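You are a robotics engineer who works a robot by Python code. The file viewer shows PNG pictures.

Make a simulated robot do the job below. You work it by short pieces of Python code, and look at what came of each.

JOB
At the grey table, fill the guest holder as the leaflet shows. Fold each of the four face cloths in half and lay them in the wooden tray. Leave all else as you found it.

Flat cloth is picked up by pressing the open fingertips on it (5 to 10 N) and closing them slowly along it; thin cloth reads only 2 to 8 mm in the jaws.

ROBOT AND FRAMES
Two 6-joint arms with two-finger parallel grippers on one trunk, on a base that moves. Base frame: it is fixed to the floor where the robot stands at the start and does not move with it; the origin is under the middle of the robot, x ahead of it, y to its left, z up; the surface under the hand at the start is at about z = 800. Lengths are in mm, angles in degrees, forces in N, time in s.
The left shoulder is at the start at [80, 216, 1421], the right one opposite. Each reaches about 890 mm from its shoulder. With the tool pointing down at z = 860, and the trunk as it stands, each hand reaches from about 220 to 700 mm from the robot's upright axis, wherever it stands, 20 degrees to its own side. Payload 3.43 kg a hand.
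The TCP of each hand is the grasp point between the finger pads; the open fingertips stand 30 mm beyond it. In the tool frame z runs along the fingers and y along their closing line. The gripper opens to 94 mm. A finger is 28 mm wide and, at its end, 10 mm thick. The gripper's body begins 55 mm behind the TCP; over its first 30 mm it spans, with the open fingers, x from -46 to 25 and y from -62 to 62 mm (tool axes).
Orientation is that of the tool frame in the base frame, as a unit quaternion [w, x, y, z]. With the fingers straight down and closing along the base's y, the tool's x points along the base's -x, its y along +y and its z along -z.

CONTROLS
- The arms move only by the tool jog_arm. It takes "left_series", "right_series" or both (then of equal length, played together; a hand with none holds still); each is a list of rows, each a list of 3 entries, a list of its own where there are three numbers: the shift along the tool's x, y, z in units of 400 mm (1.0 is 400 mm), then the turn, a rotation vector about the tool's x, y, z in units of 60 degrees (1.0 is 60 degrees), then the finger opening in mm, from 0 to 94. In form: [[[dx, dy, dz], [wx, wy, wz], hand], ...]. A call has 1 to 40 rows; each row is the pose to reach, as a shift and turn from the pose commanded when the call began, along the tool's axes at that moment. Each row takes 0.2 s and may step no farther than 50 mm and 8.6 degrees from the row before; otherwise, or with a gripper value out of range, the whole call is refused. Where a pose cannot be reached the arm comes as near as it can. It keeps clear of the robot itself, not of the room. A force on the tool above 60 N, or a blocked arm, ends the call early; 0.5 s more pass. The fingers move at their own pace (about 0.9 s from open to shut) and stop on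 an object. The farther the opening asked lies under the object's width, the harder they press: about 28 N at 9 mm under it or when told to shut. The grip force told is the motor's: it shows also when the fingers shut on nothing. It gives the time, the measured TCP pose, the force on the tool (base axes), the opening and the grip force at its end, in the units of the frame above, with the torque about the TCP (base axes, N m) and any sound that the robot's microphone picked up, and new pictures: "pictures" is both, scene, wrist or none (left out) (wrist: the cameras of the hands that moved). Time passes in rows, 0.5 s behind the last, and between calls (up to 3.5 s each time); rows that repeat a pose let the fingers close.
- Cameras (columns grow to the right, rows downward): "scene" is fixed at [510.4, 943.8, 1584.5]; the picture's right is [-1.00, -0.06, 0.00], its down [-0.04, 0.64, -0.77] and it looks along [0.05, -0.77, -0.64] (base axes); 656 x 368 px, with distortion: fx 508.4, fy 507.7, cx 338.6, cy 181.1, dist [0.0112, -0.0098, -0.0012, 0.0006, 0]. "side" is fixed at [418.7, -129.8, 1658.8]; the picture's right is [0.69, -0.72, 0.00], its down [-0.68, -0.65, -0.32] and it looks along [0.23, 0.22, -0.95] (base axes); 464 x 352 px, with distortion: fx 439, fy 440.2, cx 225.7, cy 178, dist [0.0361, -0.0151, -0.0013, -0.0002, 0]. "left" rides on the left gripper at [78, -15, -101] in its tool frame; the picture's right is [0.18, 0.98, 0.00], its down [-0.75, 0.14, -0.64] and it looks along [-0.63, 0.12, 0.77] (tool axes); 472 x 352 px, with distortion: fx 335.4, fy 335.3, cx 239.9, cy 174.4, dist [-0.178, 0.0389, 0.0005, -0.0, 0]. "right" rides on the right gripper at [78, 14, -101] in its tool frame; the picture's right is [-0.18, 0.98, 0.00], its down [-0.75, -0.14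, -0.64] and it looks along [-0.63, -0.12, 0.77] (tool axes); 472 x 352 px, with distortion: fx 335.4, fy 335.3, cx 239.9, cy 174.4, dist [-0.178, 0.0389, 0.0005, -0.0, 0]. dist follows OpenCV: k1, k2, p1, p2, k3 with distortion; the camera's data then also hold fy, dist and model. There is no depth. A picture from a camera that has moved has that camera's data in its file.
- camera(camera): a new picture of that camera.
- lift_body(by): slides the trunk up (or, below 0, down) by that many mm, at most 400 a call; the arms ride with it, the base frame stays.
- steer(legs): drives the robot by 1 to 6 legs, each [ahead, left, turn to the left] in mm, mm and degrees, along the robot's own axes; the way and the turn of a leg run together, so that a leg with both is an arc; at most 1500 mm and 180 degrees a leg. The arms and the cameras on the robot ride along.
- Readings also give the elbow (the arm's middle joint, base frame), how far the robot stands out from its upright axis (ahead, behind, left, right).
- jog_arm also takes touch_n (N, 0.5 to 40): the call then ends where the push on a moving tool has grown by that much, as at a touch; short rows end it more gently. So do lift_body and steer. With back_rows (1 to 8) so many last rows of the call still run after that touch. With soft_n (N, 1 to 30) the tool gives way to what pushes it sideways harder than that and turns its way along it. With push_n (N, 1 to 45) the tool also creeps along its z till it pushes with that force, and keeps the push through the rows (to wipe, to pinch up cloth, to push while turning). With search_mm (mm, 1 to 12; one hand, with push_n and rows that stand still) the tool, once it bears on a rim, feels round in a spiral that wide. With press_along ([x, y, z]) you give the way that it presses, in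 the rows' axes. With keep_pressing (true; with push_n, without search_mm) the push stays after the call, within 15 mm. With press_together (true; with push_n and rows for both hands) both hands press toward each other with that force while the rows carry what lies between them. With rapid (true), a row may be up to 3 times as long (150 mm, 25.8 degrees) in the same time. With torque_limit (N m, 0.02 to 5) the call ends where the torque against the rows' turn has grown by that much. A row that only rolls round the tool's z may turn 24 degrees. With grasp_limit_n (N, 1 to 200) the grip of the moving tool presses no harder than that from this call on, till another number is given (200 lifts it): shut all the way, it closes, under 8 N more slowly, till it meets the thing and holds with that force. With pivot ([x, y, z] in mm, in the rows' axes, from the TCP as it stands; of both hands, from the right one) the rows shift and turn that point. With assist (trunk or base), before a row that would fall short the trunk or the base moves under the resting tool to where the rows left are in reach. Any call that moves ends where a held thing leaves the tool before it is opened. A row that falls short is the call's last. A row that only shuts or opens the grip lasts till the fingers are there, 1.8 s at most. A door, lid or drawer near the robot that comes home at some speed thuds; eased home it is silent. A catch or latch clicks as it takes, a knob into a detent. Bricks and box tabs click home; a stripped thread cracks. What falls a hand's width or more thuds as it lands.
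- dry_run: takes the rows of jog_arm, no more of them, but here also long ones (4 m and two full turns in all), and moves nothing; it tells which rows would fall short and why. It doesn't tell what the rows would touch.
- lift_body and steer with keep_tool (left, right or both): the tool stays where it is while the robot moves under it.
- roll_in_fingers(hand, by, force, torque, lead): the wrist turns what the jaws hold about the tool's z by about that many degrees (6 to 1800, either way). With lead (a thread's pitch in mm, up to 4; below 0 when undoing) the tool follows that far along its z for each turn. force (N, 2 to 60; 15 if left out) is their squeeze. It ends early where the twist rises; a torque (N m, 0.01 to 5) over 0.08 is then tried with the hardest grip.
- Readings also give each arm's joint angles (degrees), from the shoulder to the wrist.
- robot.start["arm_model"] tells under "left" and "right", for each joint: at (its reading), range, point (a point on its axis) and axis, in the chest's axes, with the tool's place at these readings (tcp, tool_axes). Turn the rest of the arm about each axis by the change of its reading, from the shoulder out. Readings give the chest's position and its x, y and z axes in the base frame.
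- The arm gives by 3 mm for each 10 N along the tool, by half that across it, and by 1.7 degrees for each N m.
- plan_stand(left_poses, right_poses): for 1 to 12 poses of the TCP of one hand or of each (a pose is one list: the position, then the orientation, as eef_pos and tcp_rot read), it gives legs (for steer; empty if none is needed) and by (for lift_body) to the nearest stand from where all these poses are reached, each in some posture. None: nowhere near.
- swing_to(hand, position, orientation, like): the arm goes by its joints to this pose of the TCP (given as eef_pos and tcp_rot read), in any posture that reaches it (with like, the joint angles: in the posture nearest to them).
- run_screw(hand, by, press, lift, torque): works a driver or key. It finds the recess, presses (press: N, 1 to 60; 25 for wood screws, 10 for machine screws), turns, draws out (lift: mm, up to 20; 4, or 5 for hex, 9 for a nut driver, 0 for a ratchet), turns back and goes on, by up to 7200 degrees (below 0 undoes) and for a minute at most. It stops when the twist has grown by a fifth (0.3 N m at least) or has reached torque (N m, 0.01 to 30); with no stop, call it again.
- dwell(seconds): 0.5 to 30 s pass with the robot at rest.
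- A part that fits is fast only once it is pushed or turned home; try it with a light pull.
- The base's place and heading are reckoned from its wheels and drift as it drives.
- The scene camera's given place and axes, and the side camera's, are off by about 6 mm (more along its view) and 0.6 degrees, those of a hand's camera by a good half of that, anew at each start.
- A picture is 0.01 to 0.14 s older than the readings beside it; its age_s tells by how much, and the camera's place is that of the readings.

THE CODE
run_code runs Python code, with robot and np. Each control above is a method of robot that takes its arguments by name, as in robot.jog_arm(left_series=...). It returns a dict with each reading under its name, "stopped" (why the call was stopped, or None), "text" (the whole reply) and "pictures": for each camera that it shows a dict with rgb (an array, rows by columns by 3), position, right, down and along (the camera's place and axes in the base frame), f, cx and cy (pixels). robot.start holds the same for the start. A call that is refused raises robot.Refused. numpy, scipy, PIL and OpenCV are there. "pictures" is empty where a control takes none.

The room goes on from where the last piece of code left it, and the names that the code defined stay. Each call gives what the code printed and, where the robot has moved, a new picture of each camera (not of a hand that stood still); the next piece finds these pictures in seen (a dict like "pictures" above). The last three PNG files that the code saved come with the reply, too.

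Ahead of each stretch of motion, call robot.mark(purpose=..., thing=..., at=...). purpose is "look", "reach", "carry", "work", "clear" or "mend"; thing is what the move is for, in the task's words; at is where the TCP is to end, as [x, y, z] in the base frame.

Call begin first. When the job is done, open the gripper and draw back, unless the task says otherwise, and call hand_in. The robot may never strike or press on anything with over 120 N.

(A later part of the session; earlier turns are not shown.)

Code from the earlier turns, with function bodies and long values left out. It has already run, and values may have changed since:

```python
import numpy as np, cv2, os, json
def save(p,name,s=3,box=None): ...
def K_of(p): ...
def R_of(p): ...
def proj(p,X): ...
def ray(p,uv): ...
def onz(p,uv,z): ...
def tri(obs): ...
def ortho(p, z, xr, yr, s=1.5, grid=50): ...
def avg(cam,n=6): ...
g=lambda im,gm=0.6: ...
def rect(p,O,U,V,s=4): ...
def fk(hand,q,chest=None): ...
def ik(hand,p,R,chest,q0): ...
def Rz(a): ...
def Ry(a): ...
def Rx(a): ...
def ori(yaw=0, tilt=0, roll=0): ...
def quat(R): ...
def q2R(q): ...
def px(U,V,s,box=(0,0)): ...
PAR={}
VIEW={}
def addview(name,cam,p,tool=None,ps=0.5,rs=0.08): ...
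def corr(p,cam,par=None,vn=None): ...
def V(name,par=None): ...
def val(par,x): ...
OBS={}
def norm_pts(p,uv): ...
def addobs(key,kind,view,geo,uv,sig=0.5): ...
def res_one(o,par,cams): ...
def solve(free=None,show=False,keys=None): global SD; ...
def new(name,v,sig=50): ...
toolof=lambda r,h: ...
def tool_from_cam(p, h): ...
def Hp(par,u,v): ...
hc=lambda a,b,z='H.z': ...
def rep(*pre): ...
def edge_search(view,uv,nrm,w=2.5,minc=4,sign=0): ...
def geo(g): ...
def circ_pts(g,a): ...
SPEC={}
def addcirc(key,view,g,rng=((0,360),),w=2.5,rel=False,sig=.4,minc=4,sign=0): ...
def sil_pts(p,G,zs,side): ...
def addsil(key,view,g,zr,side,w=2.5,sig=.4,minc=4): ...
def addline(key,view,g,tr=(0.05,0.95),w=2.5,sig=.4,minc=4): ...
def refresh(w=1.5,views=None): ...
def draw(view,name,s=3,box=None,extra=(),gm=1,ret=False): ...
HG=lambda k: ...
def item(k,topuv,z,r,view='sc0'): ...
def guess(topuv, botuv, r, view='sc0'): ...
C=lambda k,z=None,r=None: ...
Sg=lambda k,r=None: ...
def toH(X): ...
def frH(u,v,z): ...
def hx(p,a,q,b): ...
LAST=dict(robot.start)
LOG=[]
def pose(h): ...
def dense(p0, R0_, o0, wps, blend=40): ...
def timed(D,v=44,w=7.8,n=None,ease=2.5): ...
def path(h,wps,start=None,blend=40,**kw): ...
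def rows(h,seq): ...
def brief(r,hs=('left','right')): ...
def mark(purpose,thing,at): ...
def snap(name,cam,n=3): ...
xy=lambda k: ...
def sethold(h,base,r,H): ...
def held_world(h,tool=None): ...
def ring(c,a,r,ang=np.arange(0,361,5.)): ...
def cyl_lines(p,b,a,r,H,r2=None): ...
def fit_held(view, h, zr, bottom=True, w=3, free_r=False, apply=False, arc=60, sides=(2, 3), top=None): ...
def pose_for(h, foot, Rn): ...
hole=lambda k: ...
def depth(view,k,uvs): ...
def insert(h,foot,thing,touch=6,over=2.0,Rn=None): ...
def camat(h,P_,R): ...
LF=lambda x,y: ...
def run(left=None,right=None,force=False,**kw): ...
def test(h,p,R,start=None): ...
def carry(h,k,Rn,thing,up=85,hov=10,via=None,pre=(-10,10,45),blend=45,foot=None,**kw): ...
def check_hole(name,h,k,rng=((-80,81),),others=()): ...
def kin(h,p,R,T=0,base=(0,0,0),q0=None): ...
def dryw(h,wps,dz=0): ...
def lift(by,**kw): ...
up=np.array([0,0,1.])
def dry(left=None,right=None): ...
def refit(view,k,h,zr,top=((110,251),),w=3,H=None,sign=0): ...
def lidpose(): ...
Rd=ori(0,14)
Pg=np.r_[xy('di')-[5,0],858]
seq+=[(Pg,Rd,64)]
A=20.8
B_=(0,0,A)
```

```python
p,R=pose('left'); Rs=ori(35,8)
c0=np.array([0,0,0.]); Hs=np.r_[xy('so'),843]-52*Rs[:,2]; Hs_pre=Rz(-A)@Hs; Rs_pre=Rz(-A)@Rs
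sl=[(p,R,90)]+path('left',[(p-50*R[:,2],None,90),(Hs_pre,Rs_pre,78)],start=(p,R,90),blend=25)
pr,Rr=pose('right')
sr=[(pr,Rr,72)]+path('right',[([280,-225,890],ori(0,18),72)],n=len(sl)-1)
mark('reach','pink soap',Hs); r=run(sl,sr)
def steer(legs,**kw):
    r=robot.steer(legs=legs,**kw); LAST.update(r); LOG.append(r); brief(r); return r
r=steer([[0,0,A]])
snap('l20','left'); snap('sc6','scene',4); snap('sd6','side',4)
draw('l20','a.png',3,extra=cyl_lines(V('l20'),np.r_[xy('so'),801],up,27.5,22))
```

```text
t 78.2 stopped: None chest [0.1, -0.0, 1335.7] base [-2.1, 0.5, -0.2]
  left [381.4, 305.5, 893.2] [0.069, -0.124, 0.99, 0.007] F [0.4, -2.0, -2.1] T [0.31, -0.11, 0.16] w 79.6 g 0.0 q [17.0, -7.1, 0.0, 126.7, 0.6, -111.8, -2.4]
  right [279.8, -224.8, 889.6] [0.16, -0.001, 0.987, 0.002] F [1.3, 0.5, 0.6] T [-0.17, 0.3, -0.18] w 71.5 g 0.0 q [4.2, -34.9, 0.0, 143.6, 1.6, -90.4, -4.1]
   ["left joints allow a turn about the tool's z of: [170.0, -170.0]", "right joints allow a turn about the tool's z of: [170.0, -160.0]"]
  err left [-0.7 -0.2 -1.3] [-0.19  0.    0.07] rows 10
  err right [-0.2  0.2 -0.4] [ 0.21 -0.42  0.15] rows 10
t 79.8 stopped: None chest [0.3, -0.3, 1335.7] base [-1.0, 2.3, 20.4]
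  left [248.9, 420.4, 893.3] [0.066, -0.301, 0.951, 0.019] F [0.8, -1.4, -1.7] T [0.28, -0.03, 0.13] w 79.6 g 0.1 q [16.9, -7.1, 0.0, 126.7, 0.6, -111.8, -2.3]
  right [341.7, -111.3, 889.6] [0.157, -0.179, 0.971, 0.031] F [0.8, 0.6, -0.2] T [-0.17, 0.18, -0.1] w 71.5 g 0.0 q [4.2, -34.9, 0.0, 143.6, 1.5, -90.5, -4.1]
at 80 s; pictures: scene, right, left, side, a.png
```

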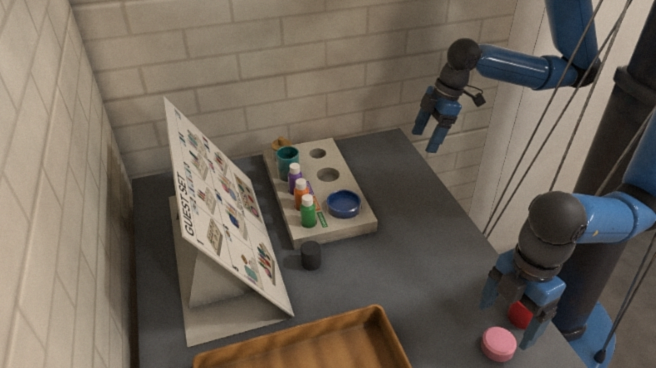

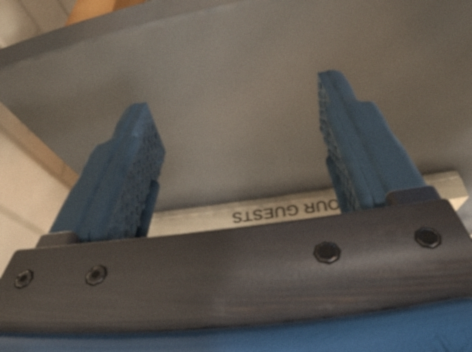

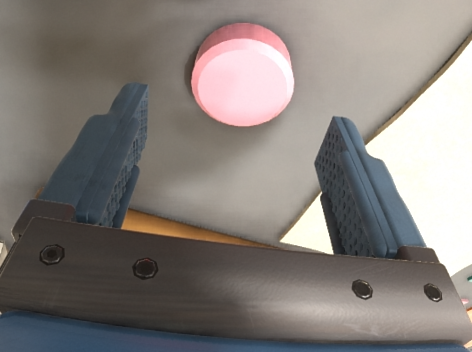

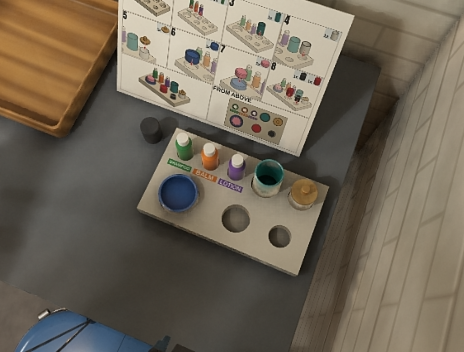

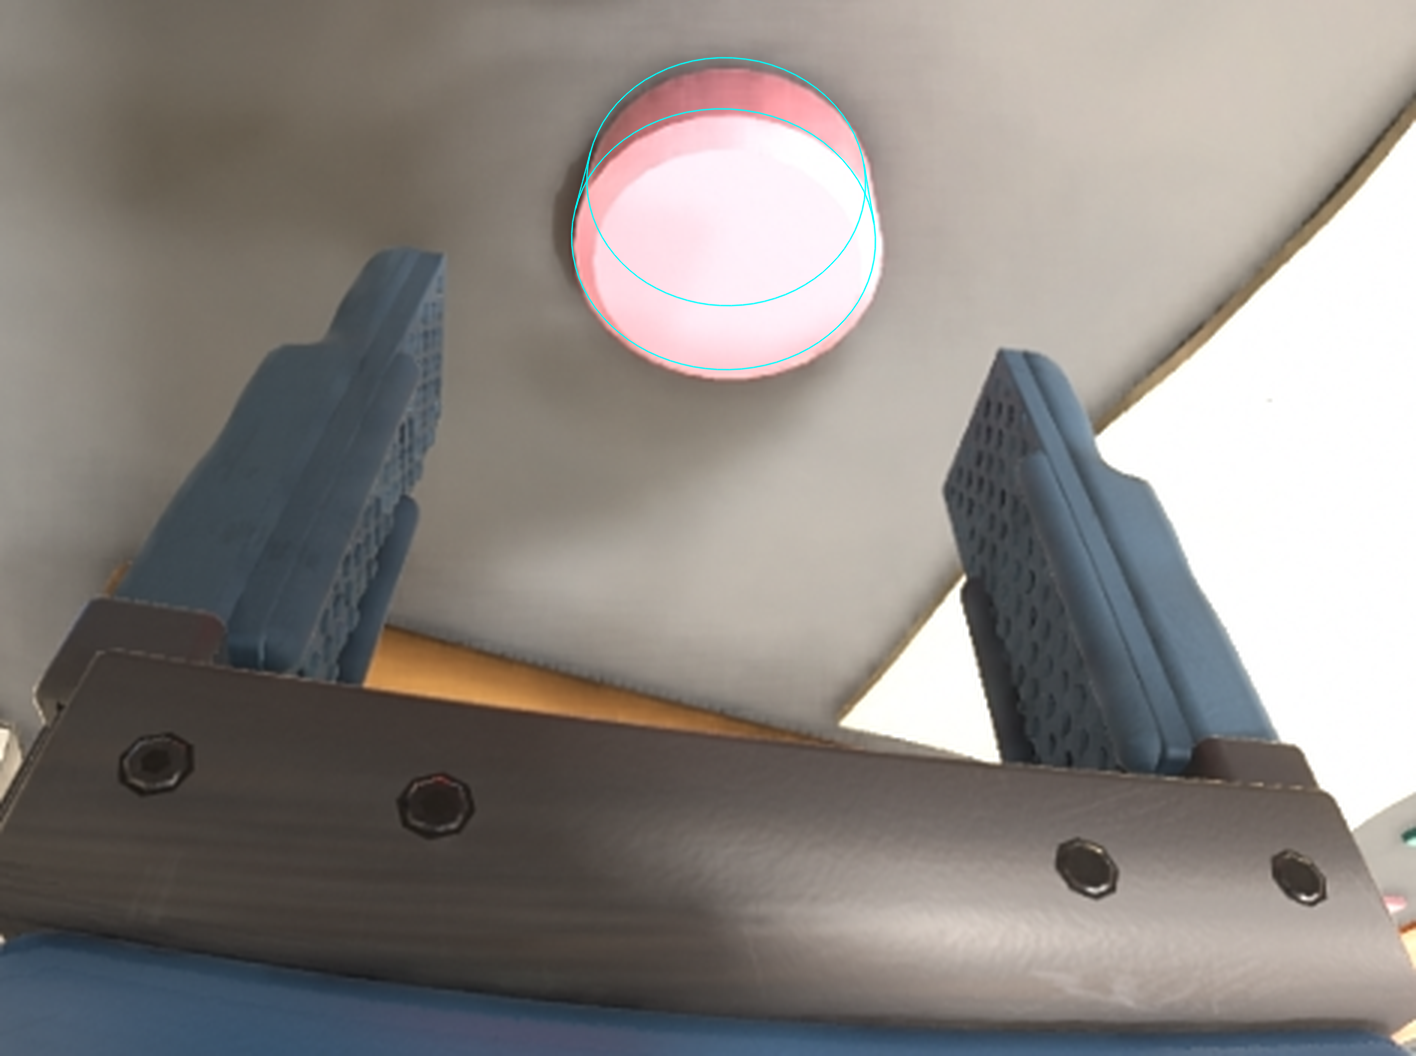

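```python
STAND=[None]; STC={}
def newstand(n,st_=2,sa=.3):
    STAND[0]=n; STC[n]=np.r_[LAST['robot x, y, heading'][:2],0]; new(n+'.x',0,st_); new(n+'.y',0,st_); new(n+'.a',0,sa)
def standT(n,par=None):
    par=par or PAR
    if n is None: return np.eye(3),np.zeros(3)
    a=np.radians(par[n+'.a']); R=np.array([[np.cos(a),-np.sin(a),0],[np.sin(a),np.cos(a),0],[0,0,1]]); return R,STC[n]-R@STC[n]+[par[n+'.x'],par[n+'.y'],0]
def V(name,par=None):
    v=VIEW[name]; q=corr(v['p'],v['cam'],par,name)
    if v.get('stand'):
        R,t=standT(v['stand'],par); q['position']=R@q['position']+t
        for k in ('right','down','along'): q[k]=R@q[k]
    return q
def pose(h):
    R,t=standT(STAND[0]); return R@np.array(LAST[h+'_eef_pos'],float)+t,R@q2R(LAST[h+'_tcp_rot'])
def snap(name,cam,n=3):
    p=avg(cam,n) if n>1 else robot.camera(camera=cam)['pictures'][cam]
    addview(name,cam,p,pose(cam) if cam in ('left','right') else None)
    if cam in ('left','right'): VIEW[name]['stand']=STAND[0]
    return p
newstand('s1'); VIEW['l20']['stand']='s1'; snap('r4','right')
for k in [k for k in OBS if k.startswith('so')]: OBS.pop(k); SPEC.pop(k,None)
PAR['so.r']=28; PAR['so.z']=823; new('so.z2',827,4); new('so.r2',24,3); new('so.z0',805,3)
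PAR['so.x']+=.5; PAR['so.y']+=1
S2=lambda:['so.x','so.y','so.z2','so.r2']
fr=[k for k in PAR if k.startswith(('so.','s1.','v_l20','v_l6'))]
for ww in (3,1.5):
    addcirc('sotop_l20','l20',S2(),rng=((-100,101),),rel=True,w=ww,minc=3); addcirc('somid_l20','l20',C('so'),rng=((-60,61),),rel=True,w=ww); addcirc('somid2_l20','l20',C('so'),rng=((80,111),(250,281)),rel=True,w=ww)
    addcirc('sobot_l20','l20',C('so','so.z0'),rng=((-50,51),),rel=True,w=ww); addcirc('sofar_l20','l20',S2(),rng=((160,201),),rel=True,w=ww)
    addcirc('sotop_l6','l6',S2(),rng=((-100,101),),rel=True,w=ww,minc=3); addcirc('somid_l6','l6',C('so'),rng=((-60,61),),rel=True,w=ww); addcirc('sobot_l6','l6',C('so','so.z0'),rng=((-50,51),),rel=True,w=ww)
    addcirc('sotop_sc0','sc0',S2(),rng=((130,231),),rel=True,w=ww/2); addcirc('sobot_sc0','sc0',C('so','so.z0'),rng=((-60,61),),rel=True,w=ww/2)
    solve(fr)
rep('so.','s1.')
a=draw('l20',None,5,(175,10,315,140),ret=True); b=draw('l6',None,5,(400,0,472,130),ret=True); save(np.hstack([a,b]),'a.png',1)
draw('r4','b.png',2,extra=[np.array([frH(-92.4,v,831.5) for v in np.linspace(-165,165,20)]),np.array([frH(u,165.1,831.5) for u in np.linspace(-92,92,20)])])
```

```text
so. x=255.7(0.4) y=426.6(0.3) z=823.8(0.4) r=28.0(0.1) z2=828.2(0.4) r2=24.1(0.1) z0=803.9(0.5)
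s1. x=0.2(1.4) y=-0.4(1.0) a=-0.1(0.2)
at 80 s; pictures: a.png, b.png
```

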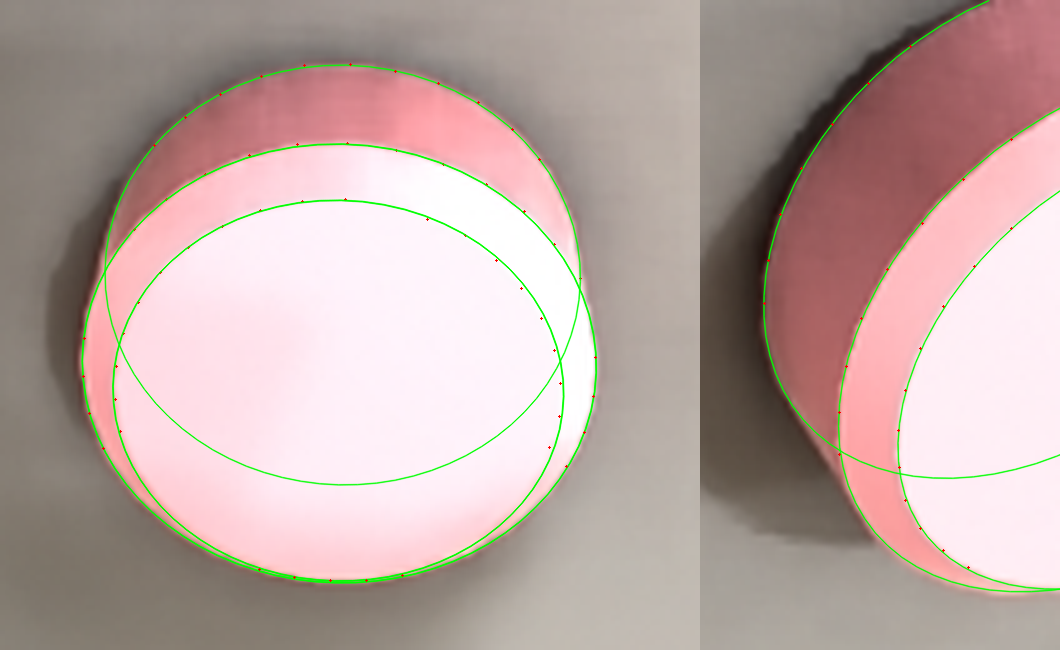

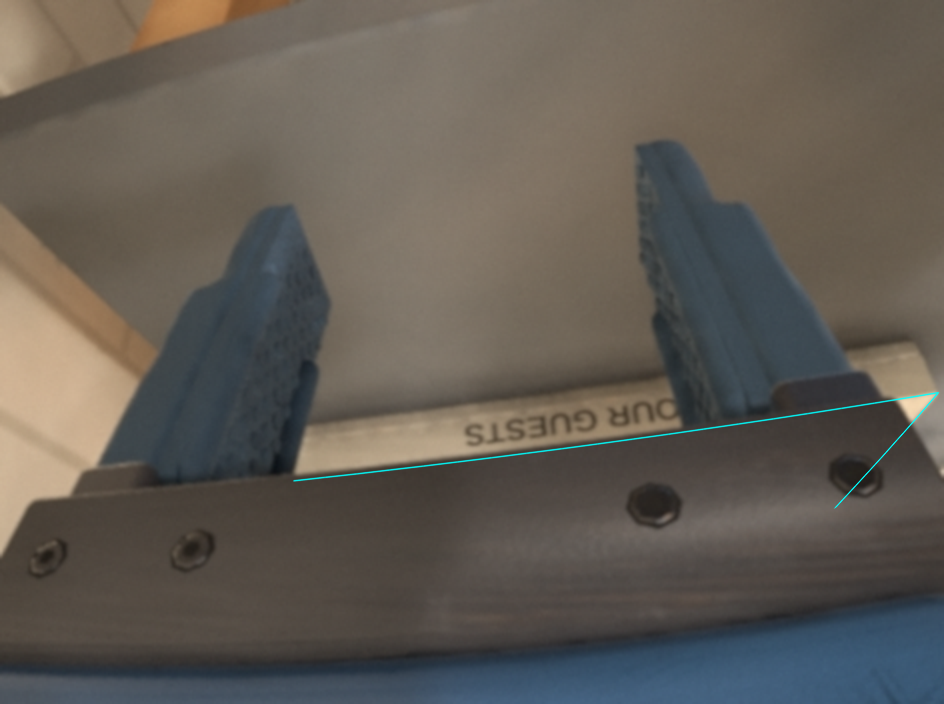

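```python
Pg=np.r_[xy('so')-3.5*np.array([np.cos(np.radians(35)),np.sin(np.radians(35))]),845.6]
seq=path('left',[(Pg,Rs,70)],v=22); seq+=[(Pg,Rs,44)]
mark('reach','pink soap',Pg); r=run(left=seq)
sethold('left',np.r_[xy('so'),PAR['T.z']],28,23)
snap('l21','left'); draw('l21','c.png',2,extra=cyl_lines(V('l21'),*held_world('left'),28,23))
assert 52<r['left_width']<58
carry('left',None,ori(0,8),'pink soap',up=52,foot=np.r_[hole('hd')[:2],850.3],hov=9,pre=(-22,26,18),blend=30)
snap('l22','left'); b,a=held_world('left'); print(b,a)
draw('l22','a.png',3,extra=cyl_lines(V('l22'),b,a,28,23)+[np.r_[hole('hd')[:2],850.3,38],np.r_[hole('hd')[:2],850.3,33.7],geo(HG('hr')),geo(HG('hb')),geo(C('bl'))])
```

```text
t 81.7 stopped: None chest [0.1, -0.0, 1335.7] base [-1.0, 2.3, 20.4]
  left [252.1, 425.2, 845.5] [0.066, -0.3, 0.951, 0.023] F [1.6, -0.2, 1.4] T [-0.1, 0.25, -0.02] w 54.6 g 28.1 q [17.0, -8.8, 0.0, 119.3, 0.1, -102.5, -2.7]
   ["left joints allow a turn about the tool's z of: [170.0, -170.0]"]
  err left [ 0.  -0.1 -0.1] [ 0.2   0.12 -0.04] rows 6
t 85.1 stopped: None chest [0.3, -0.1, 1335.7] base [-1.0, 2.3, 20.4]
  left [534.3, 108.8, 905.9] [0.072, -0.002, 0.997, 0.001] F [0.7, 0.1, -0.7] T [-0.01, 0.05, 0.11] w 54.6 g 27.9 q [-34.2, 29.1, 0.0, 80.5, -2.1, -101.6, 13.2]
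   ["left joints allow a turn about the tool's z of: [180.0, -160.0]"]
  err left [-0.2 -0.1  1.8] [-0.14 -0.25  0.16] rows 13
[538.33914268 107.74499167 861.12830229] [-0.00430496  0.0024292   0.99998778]
at 85 s; pictures: scene, left, side, c.png, a.png
```

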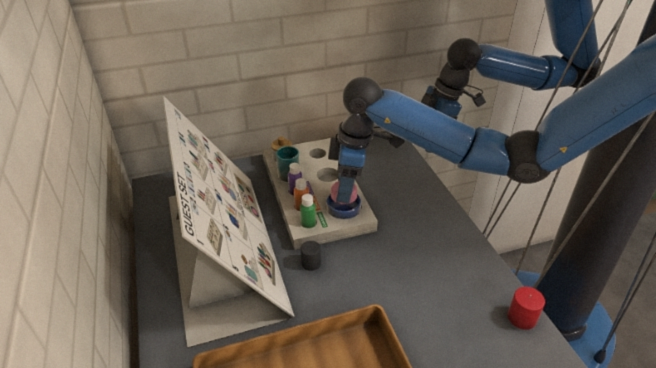

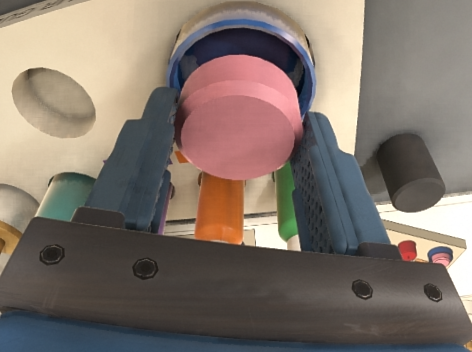

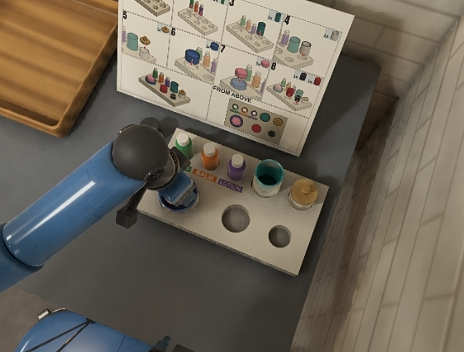

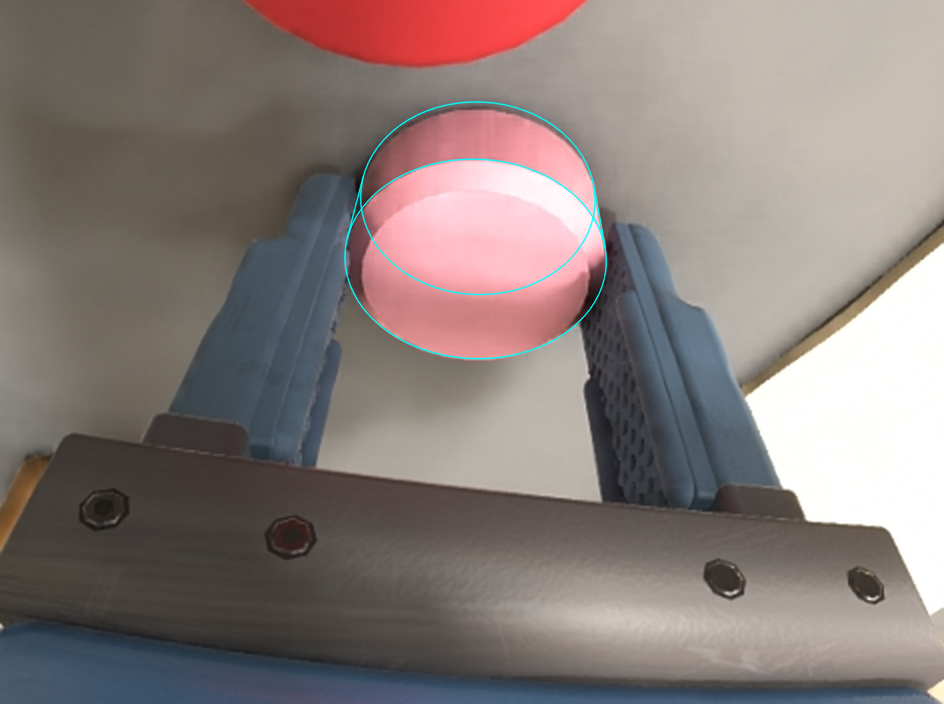

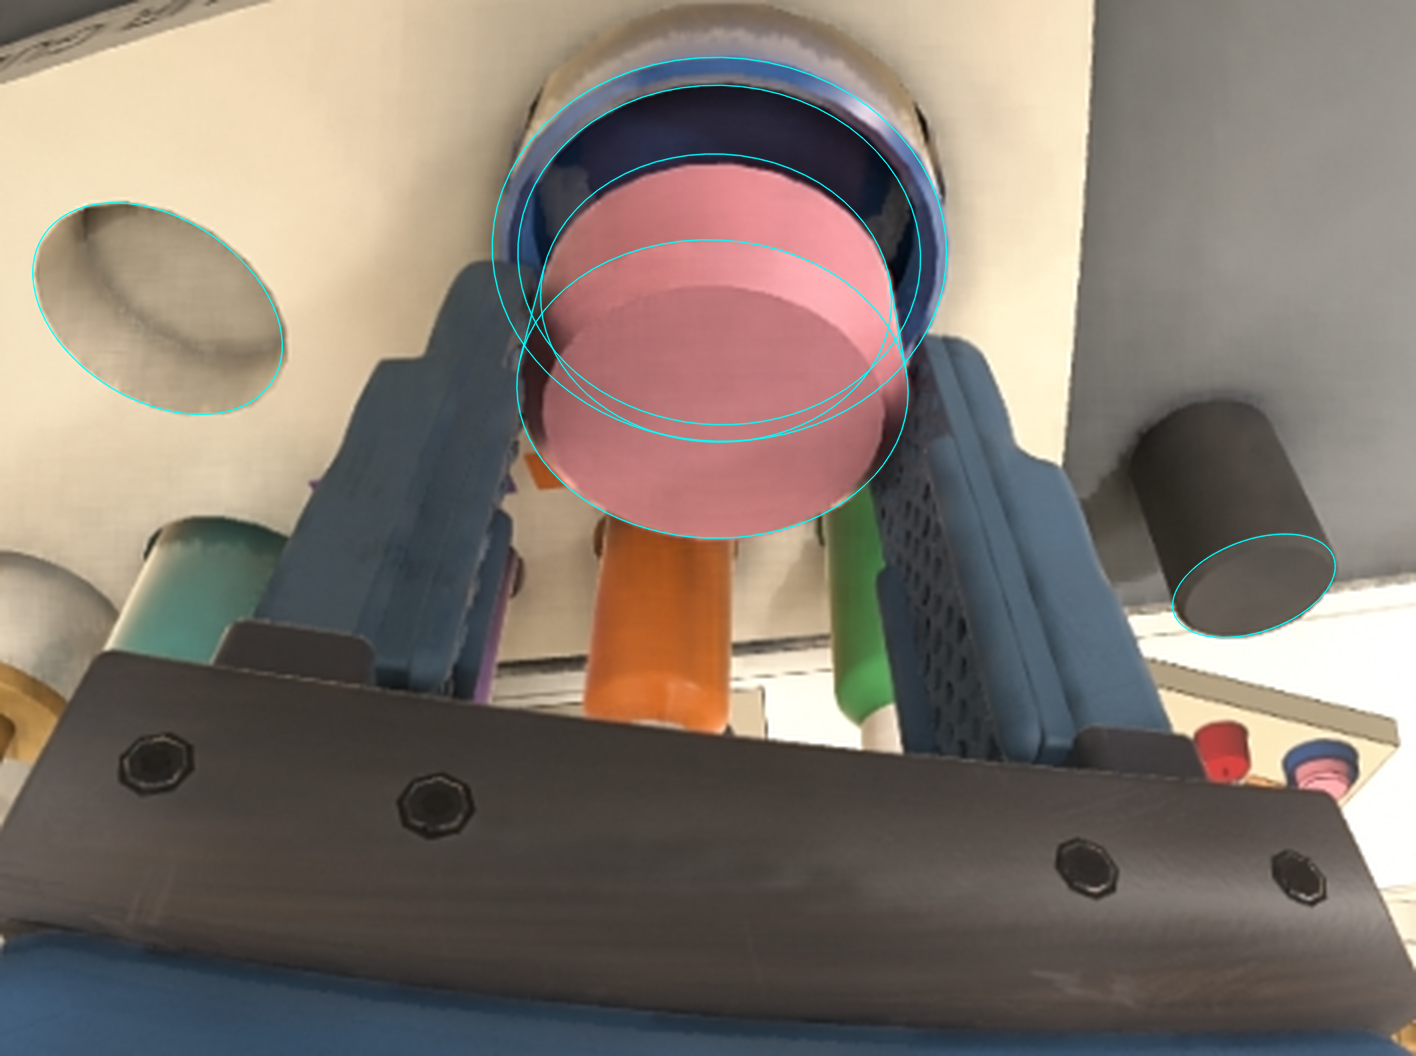

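```python
addcirc('hrl22','l22',HG('hr'),rng=((-180,180),),sign=1,w=3); addcirc('bltop_l22','l22',C('bl'),rng=((110,251),),rel=True,w=3)
for s_ in (1,-1): addsil(f'blsil{s_}l22','l22',Sg('bl'),(808,842),s_,w=3)
solve([k for k in PAR if k.startswith(('so.','s1.','v_l2','bl.'))]); rep('s1.','bl.')
b=insert('left',np.r_[hole('hd')[:2],838.8],'pink soap',touch=5,over=1.5)
if b[2]<841:
    p,R=pose('left'); Rb=ori(18,26); dirv=lambda a:np.array([np.cos(np.radians(a)),np.sin(np.radians(a))])
    Pb=np.r_[xy('bl')-6*dirv(18),858.5]
    seq=[(p,R,70)]+path('left',[(p+[-3,0,50],None,68),(Pb-62*Rb[:,2],Rb,56)],start=(p,R,70),blend=25)
    print(np.array([np.r_[toH(s[0]),s[0][2]] for s in seq]).round().tolist())
```

```text
s1. x=0.0(0.5) y=-0.5(0.7) a=-0.1(0.1)
bl. x=598.2(0.1) y=250.6(0.1) z=847.4(0.2) r=19.9(0.1)
t 86.9 stopped: stopped in row 4 (left hand): the force on the tool changed by as much as was asked; the commanded pose now lies on the row's line, as far along as the tool got chest [0.5, -0.0, 1335.7] base [-1.0, 2.3, 20.4]
  left [534.1, 110.4, 883.6] [0.071, -0.002, 0.997, 0.001] F [0.7, -1.7, 0.5] T [0.26, 0.04, 0.16] w 54.6 g 28.0 q [-34.0, 28.3, 0.0, 77.8, -2.1, -98.1, 13.2]
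   ["left joints allow a turn about the tool's z of: [180.0, -160.0]", "stopped in row 4 (left hand): the force on the tool changed by as much as was asked; the commanded pose now lies on the row's line, as far along as the tool got"]
  err left [-0.5  1.   1.5] [-0.14 -0.13  0.  ] rows 4
foot [537.9 108.9 838.8] target [538.4 108.  838.8]
[[-41.0, 102.0, 884.0], [-42.0, 103.0, 894.0], [-42.0, 104.0, 920.0], [-25.0, 130.0, 929.0], [-5.0, 158.0, 924.0], [15.0, 186.0, 919.0], [30.0, 206.0, 916.0], [36.0, 214.0, 914.0]]
at 87 s; pictures: scene, left, side
```

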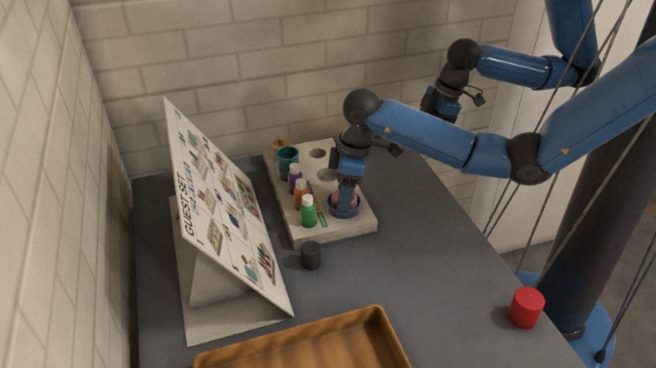

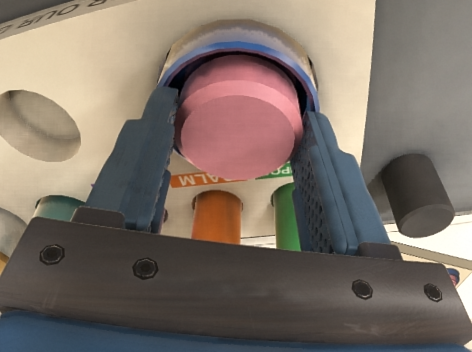

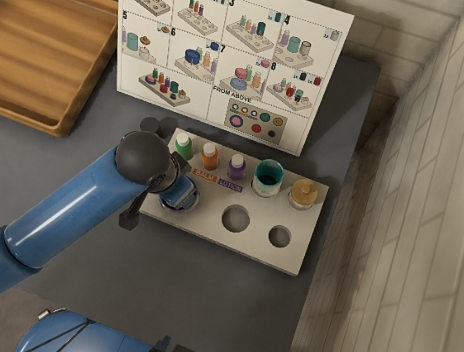

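```python
seq=[(p,R,70)]+path('left',[(p+[-3,0,52],None,68),(frH(-15,205,930),ori(16,22),56),(Pb-50*Rb[:,2],Rb,54),(Pb,Rb,52)],start=(p,R,70),blend=22,v=38)+[(Pb,Rb,28)]
print(np.array([np.r_[toH(s[0]),s[0][2]] for s in seq]).round().tolist())
mark('reach','black tin',Pb); r=run(left=seq)
snap('l23','left'); refit('l23','bl','left',(806,822),top=((130,231),),w=3); draw('l23','c.png',2)
```

```text
[[-41.0, 102.0, 884.0], [-42.0, 103.0, 895.0], [-43.0, 104.0, 920.0], [-36.0, 132.0, 934.0], [-26.0, 167.0, 932.0], [-12.0, 200.0, 928.0], [19.0, 210.0, 914.0], [46.0, 213.0, 891.0], [58.0, 213.0, 868.0], [63.0, 213.0, 858.0], [63.0, 213.0, 858.0]]
t 91.1 stopped: None chest [0.1, 0.1, 1335.7] base [-1.0, 2.3, 20.4]
  left [592.6, 249.8, 858.6] [0.219, -0.154, 0.963, 0.036] F [0.6, -1.1, 1.1] T [0.25, 0.02, 0.14] w 38.5 g 27.6 q [-21.6, 25.7, 0.0, 74.2, -8.5, -75.6, 19.3]
   ["left joints allow a turn about the tool's z of: [190.0, -150.0]"]
  err left [ 0.6 -0.6  0.1] [-0.01  0.37  0.09] rows 11
moved by [1.42 0.07]
at 91 s; pictures: scene, left, side, c.png
```

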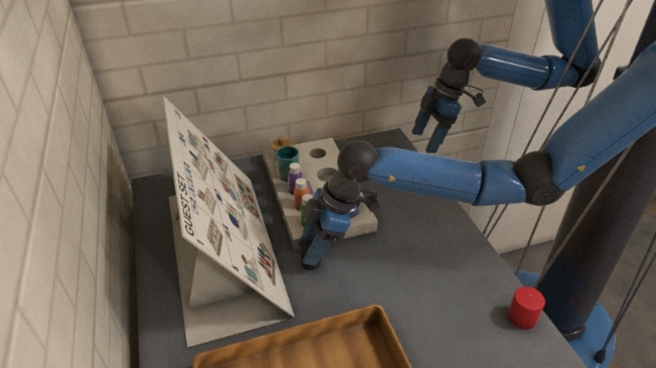

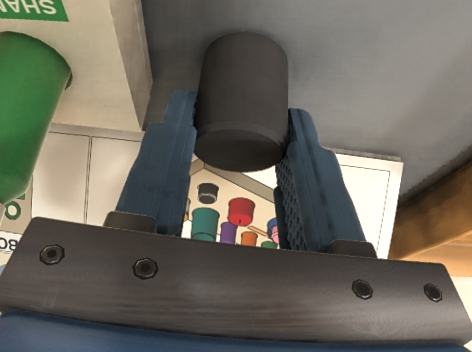

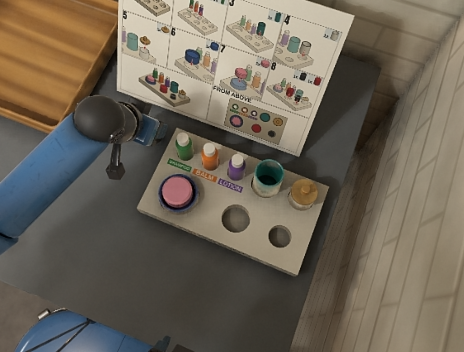

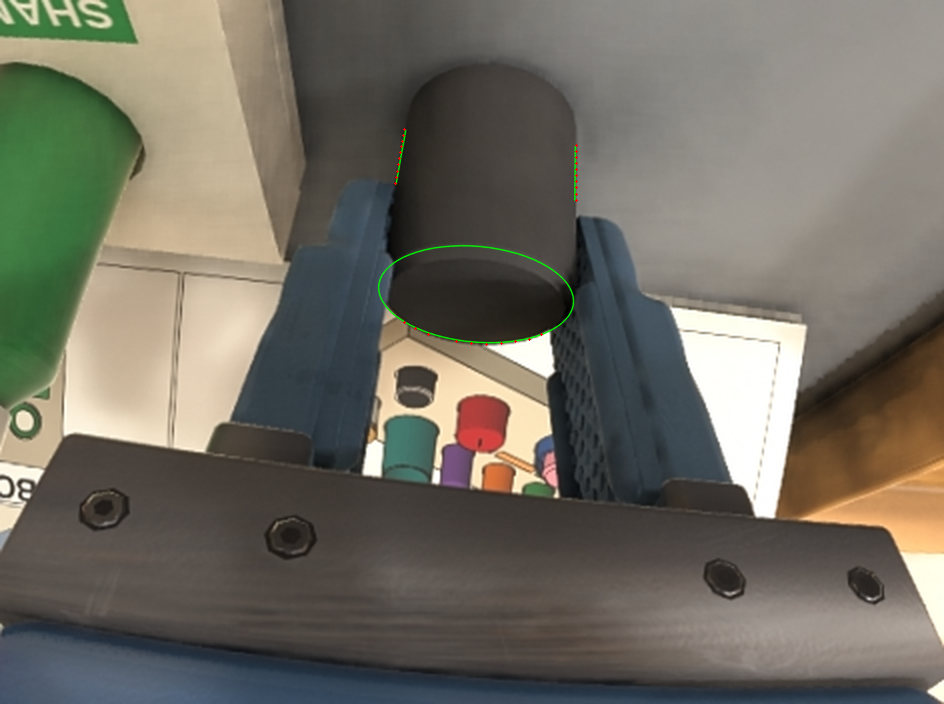

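```python
for k in [k for k in OBS if k.startswith('bl_l23')]: OBS.pop(k); SPEC.pop(k)
def hold_centered(h,k,r,H):
    p,R=pose(h); b=np.r_[xy(k),PAR['T.z']]; c=np.r_[xy(k),p[2]-20]; b=b-((c-p)@R[:,1])*R[:,1]; sethold(h,b,r,H)
hold_centered('left','bl',20,47)
Rn=ori(-24,26); Ph,Rh=pose_for('left',hole('hb')+[0,0,10],Rn); p,R=pose('left')
seq=path('left',[(frH(45,213,930),None),(frH(-48,150,950),None),(Ph+np.r_[frH(0,18,0)[:2]-frH(0,0,0)[:2],42],Rh),(Ph,Rh)],blend=40)
print(np.array([np.r_[toH(s[0]),s[0][2]] for s in seq]).round().tolist())
mark('carry','black tin',Ph); r=run(left=seq)
snap('l24','left'); addcirc('hbl24','l24',HG('hb'),rng=((-70,71),),rel=True,sign=1,w=4)
solve([k for k in PAR if k.startswith(('s1.','v_l2'))]); rep('s1.','v_l24'); b,a=held_world('left'); print(hole('hb'),b,a)
draw('l24','a.png',2.5,extra=cyl_lines(V('l24'),b,a,20,45))
```

```text
[[60.0, 212.0, 870.0], [53.0, 212.0, 898.0], [31.0, 202.0, 930.0], [-2.0, 181.0, 940.0], [-33.0, 156.0, 947.0], [-47.0, 118.0, 949.0], [-46.0, 77.0, 947.0], [-45.0, 36.0, 946.0], [-44.0, -4.0, 944.0], [-43.0, -45.0, 943.0], [-42.0, -84.0, 932.0], [-42.0, -102.0, 910.0], [-42.0, -106.0, 899.0]]
t 94.1 stopped: None chest [0.3, -0.0, 1335.7] base [-1.0, 2.3, 20.4]
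  left [606.5, -85.7, 898.8] [0.217, 0.204, 0.954, -0.046] F [0.1, 0.0, -0.1] T [0.05, 0.0, 0.17] w 38.5 g 28.3 q [-48.7, 43.7, 0.0, 50.2, -1.9, -68.4, 4.2]
   ["left joints allow a turn about the tool's z of: [170.0, -160.0]"]
  err left [-1.5 -0.9 -0.4] [-0.05  0.05 -0.24] rows 13
s1. x=0.0(0.4) y=-0.6(0.6) a=-0.1(0.1)
v_l24 =0.0(0.1) 0=-0.1(0.4) 1=0.1(0.4) 2=0.1(0.5) 3=0.0(0.1) 4=0.0(0.1) 5=0.0(0.1)
[613.05509581 -88.74039674 831.26270615] [611.4829116  -89.79479509 840.90947026] [7.97839663e-04 8.64752203e-04 9.99999308e-01]
at 94 s; pictures: scene, left, side, a.png
```

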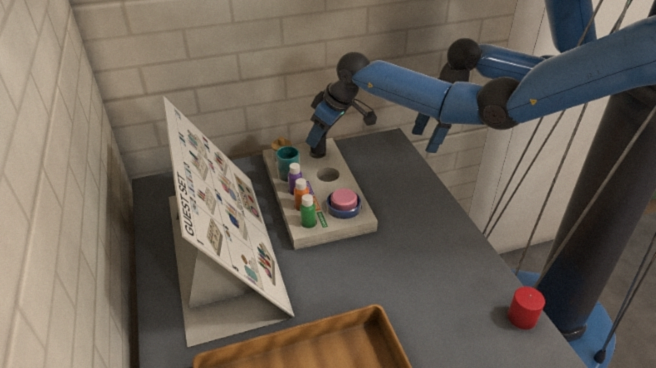

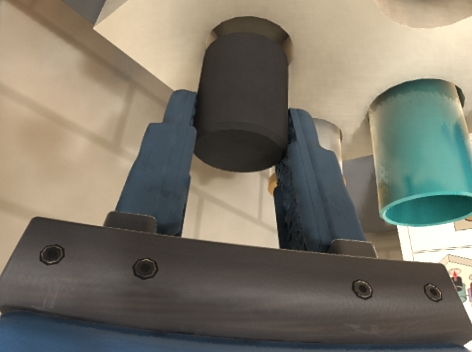

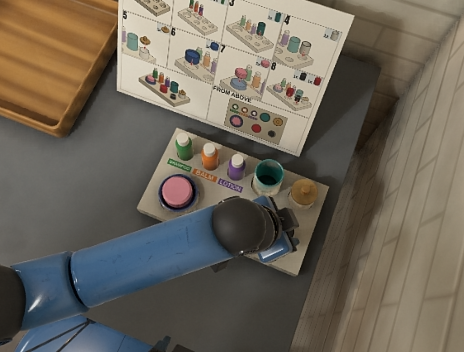

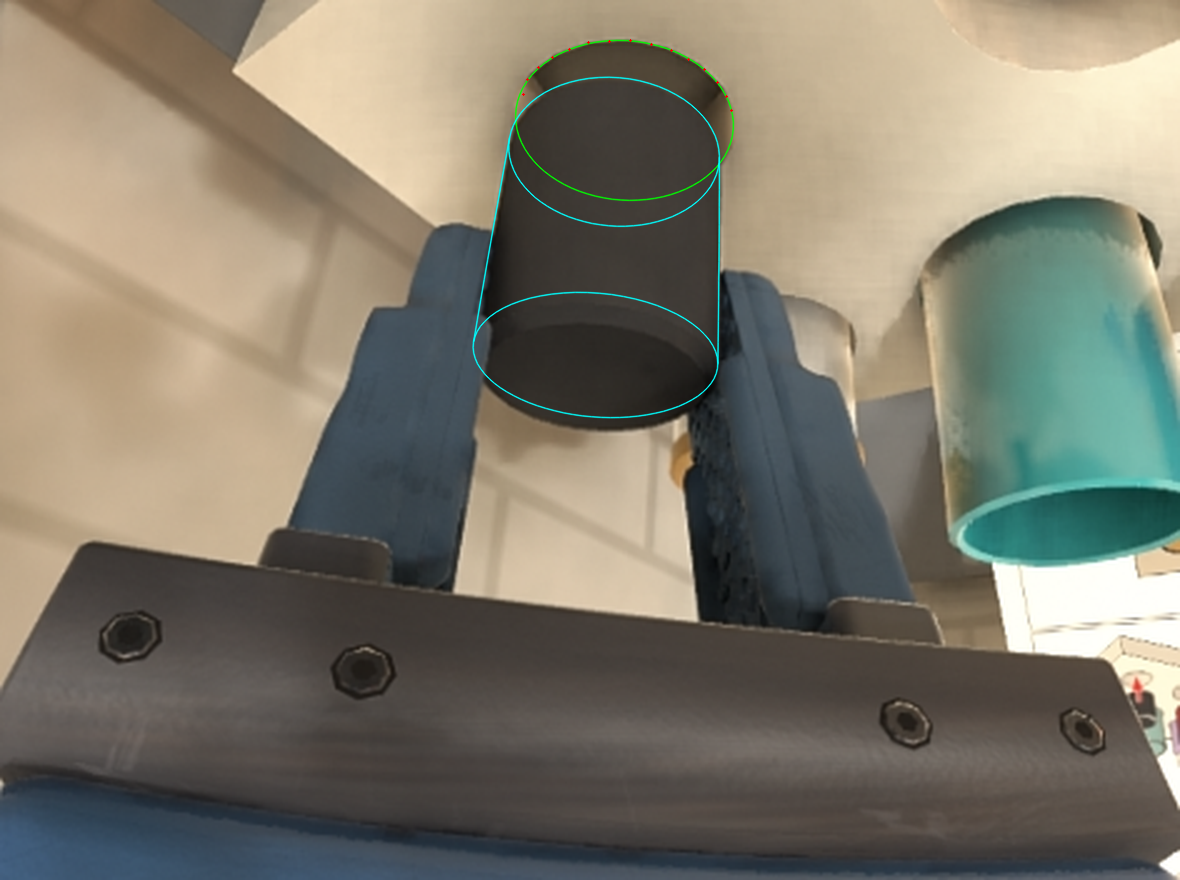

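```python
b=insert('left',np.r_[hole('hb')[:2]-[.3,.3],810],'black tin')
if b[2]<813:
    p,R=pose('left'); Rc_=ori(30,12)
    Pc=np.r_[xy('ca')-2*dirv(30),866]
    seq=[(p,R,54)]+path('left',[(p+np.r_[-14*dirv(-24),60],None,56),(frH(-150,200,928),ori(5,20),70),(Pc+[0,0,52],Rc_,76)],start=(p,R,54),blend=30)
    mark('reach','red candle',seq[-1][0]); r=run(left=seq)
    snap('l25','left'); draw('l25','a.png',3,extra=cyl_lines(V('l25'),np.r_[xy('ca'),801],up,26,58))
```

```text
t 95.8 stopped: None chest [-0.2, -0.0, 1335.8] base [-1.0, 2.3, 20.4]
  left [608.2, -84.9, 868.5] [0.218, 0.203, 0.953, -0.046] F [-0.4, -2.7, 3.8] T [0.34, -0.13, 0.25] w 38.5 g 28.2 q [-48.5, 44.8, 0.0, 42.6, -1.9, -61.6, 4.3]
   ["left joints allow a turn about the tool's z of: [170.0, -160.0]"]
  err left [0.5 0.1 2.6] [-0.1  -0.08  0.09] rows 5
foot [613.3 -89.  810.6] target [612.8 -89.  810. ]
t 100.3 stopped: None chest [0.1, -0.0, 1335.7] base [-1.0, 2.3, 20.4]
  left [195.0, 360.3, 916.6] [0.104, -0.255, 0.961, 0.028] F [0.5, -0.1, 0.8] T [0.04, -0.01, -0.08] w 75.5 g 0.0 q [13.6, -21.7, 0.0, 142.7, 0.9, -108.6, -4.2]
   ["left joints allow a turn about the tool's z of: [160.0, -170.0]"]
  err left [ 0.1  0.3 -1.4] [ 0.22 -0.29 -0.38] rows 18
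at 100 s; pictures: scene, left, side, a.png
```

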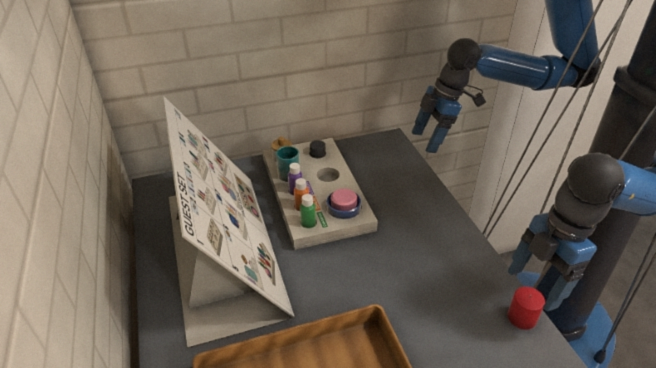

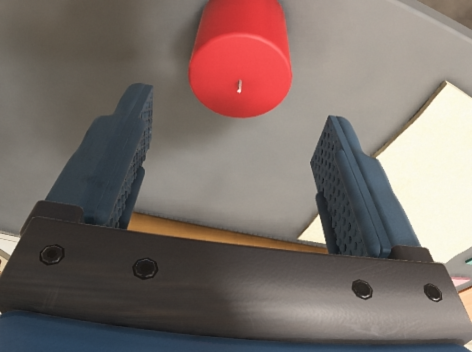

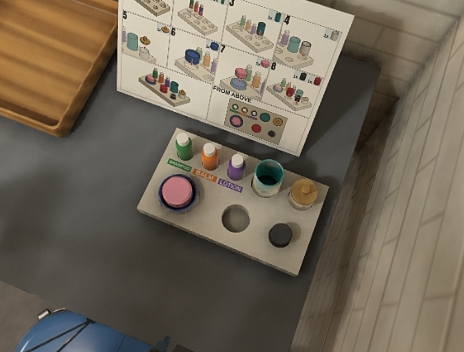

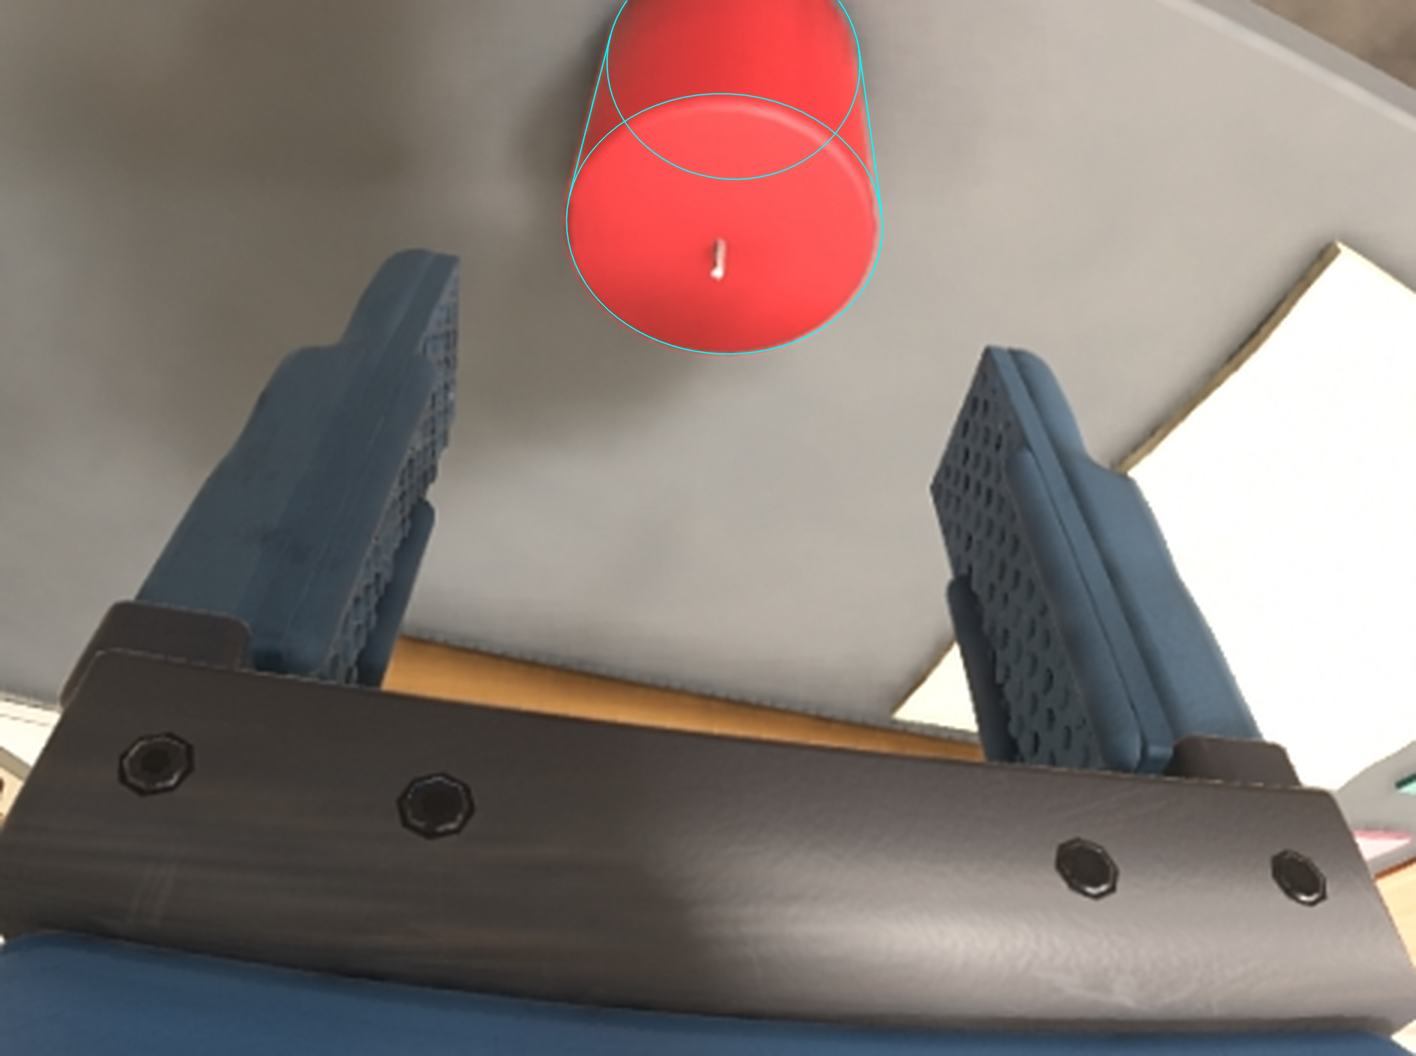

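```python
for ww in (3,1.5):
    for s_ in (1,-1): addsil(f'casil{s_}l25','l25',Sg('ca'),(812,855),s_,w=ww)
    addcirc('catop_l25','l25',C('ca'),rng=((100,261),),rel=True,w=ww)
    solve([k for k in PAR if k.startswith(('ca.','v_l25'))])
rep('ca.')
Pc=np.r_[xy('ca')-2*dirv(30),866]
seq=path('left',[(Pc,Rc_,66)],v=22); seq+=[(Pc,Rc_,40)]
mark('reach','red candle',Pc); r=run(left=seq)
assert 48<r['left_width']<54
hold_centered('left','ca',26,58)
snap('l26','left'); draw('l26','c.png',2,extra=cyl_lines(V('l26'),*held_world('left'),26,58))
Rn=ori(-18,12); Ph,Rh=pose_for('left',hole('hr')+[0,0,10],Rn); p,R=pose('left')
seq=path('left',[(p+[8,-4,45],None),(frH(-150,70,925),ori(-10,12)),(Ph+np.r_[frH(-10,6,0)[:2]-frH(0,0,0)[:2],26],Rh),(Ph,Rh)],blend=40)
mark('carry','red candle',Ph); r=run(left=seq)
snap('l27','left'); addcirc('hrl27','l27',HG('hr'),rng=((-70,71),),rel=True,sign=1,w=4)
solve([k for k in PAR if k.startswith(('s1.','v_l2'))]); rep('s1.','v_l27'); b,a=held_world('left'); print(hole('hr'),b,a)
draw('l27','a.png',2.5,extra=cyl_lines(V('l27'),b,a,26,58))
```

```text
ca. x=197.3(0.3) y=359.9(0.4) z=859.0(0.6) r=25.7(0.1)
t 102.4 stopped: None chest [0.1, -0.1, 1335.7] base [-1.0, 2.3, 20.4]
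  left [195.5, 360.8, 866.3] [0.097, -0.26, 0.96, 0.027] F [0.3, -0.5, -0.9] T [0.12, 0.04, 0.11] w 50.6 g 28.2 q [13.6, -24.3, 0.0, 134.8, 0.8, -99.0, -3.8]
   ["left joints allow a turn about the tool's z of: [160.0, -170.0]"]
  err left [0.6 1.  0.3] [-0.15  0.42  0.21] rows 6
t 106.0 stopped: None chest [0.3, 0.1, 1335.7] base [-1.0, 2.3, 20.4]
  left [579.7, -2.4, 906.4] [0.103, 0.152, 0.983, -0.014] F [-0.7, -1.7, -0.3] T [0.22, -0.23, 0.25] w 50.6 g 27.4 q [-42.9, 40.8, 0.0, 59.8, -1.1, -88.7, 4.5]
   ["left joints allow a turn about the tool's z of: [170.0, -160.0]"]
  err left [-0.5  0.1 -0.4] [ 0.02 -0.39  0.33] rows 16
s1. x=-0.0(0.3) y=-0.5(0.5) a=-0.1(0.0)
v_l27 0=-0.1(0.3) 1=0.3(0.4) 2=0.1(0.5) 3=0.0(0.1) 4=0.0(0.1) 5=0.0(0.1)
[581.11593041  -4.48858376 831.26270615] [581.0667845   -4.28542656 840.82153637] [-6.85703256e-03 -3.20493665e-04  9.99976439e-01]
at 106 s; pictures: scene, left, side, c.png, a.png
```

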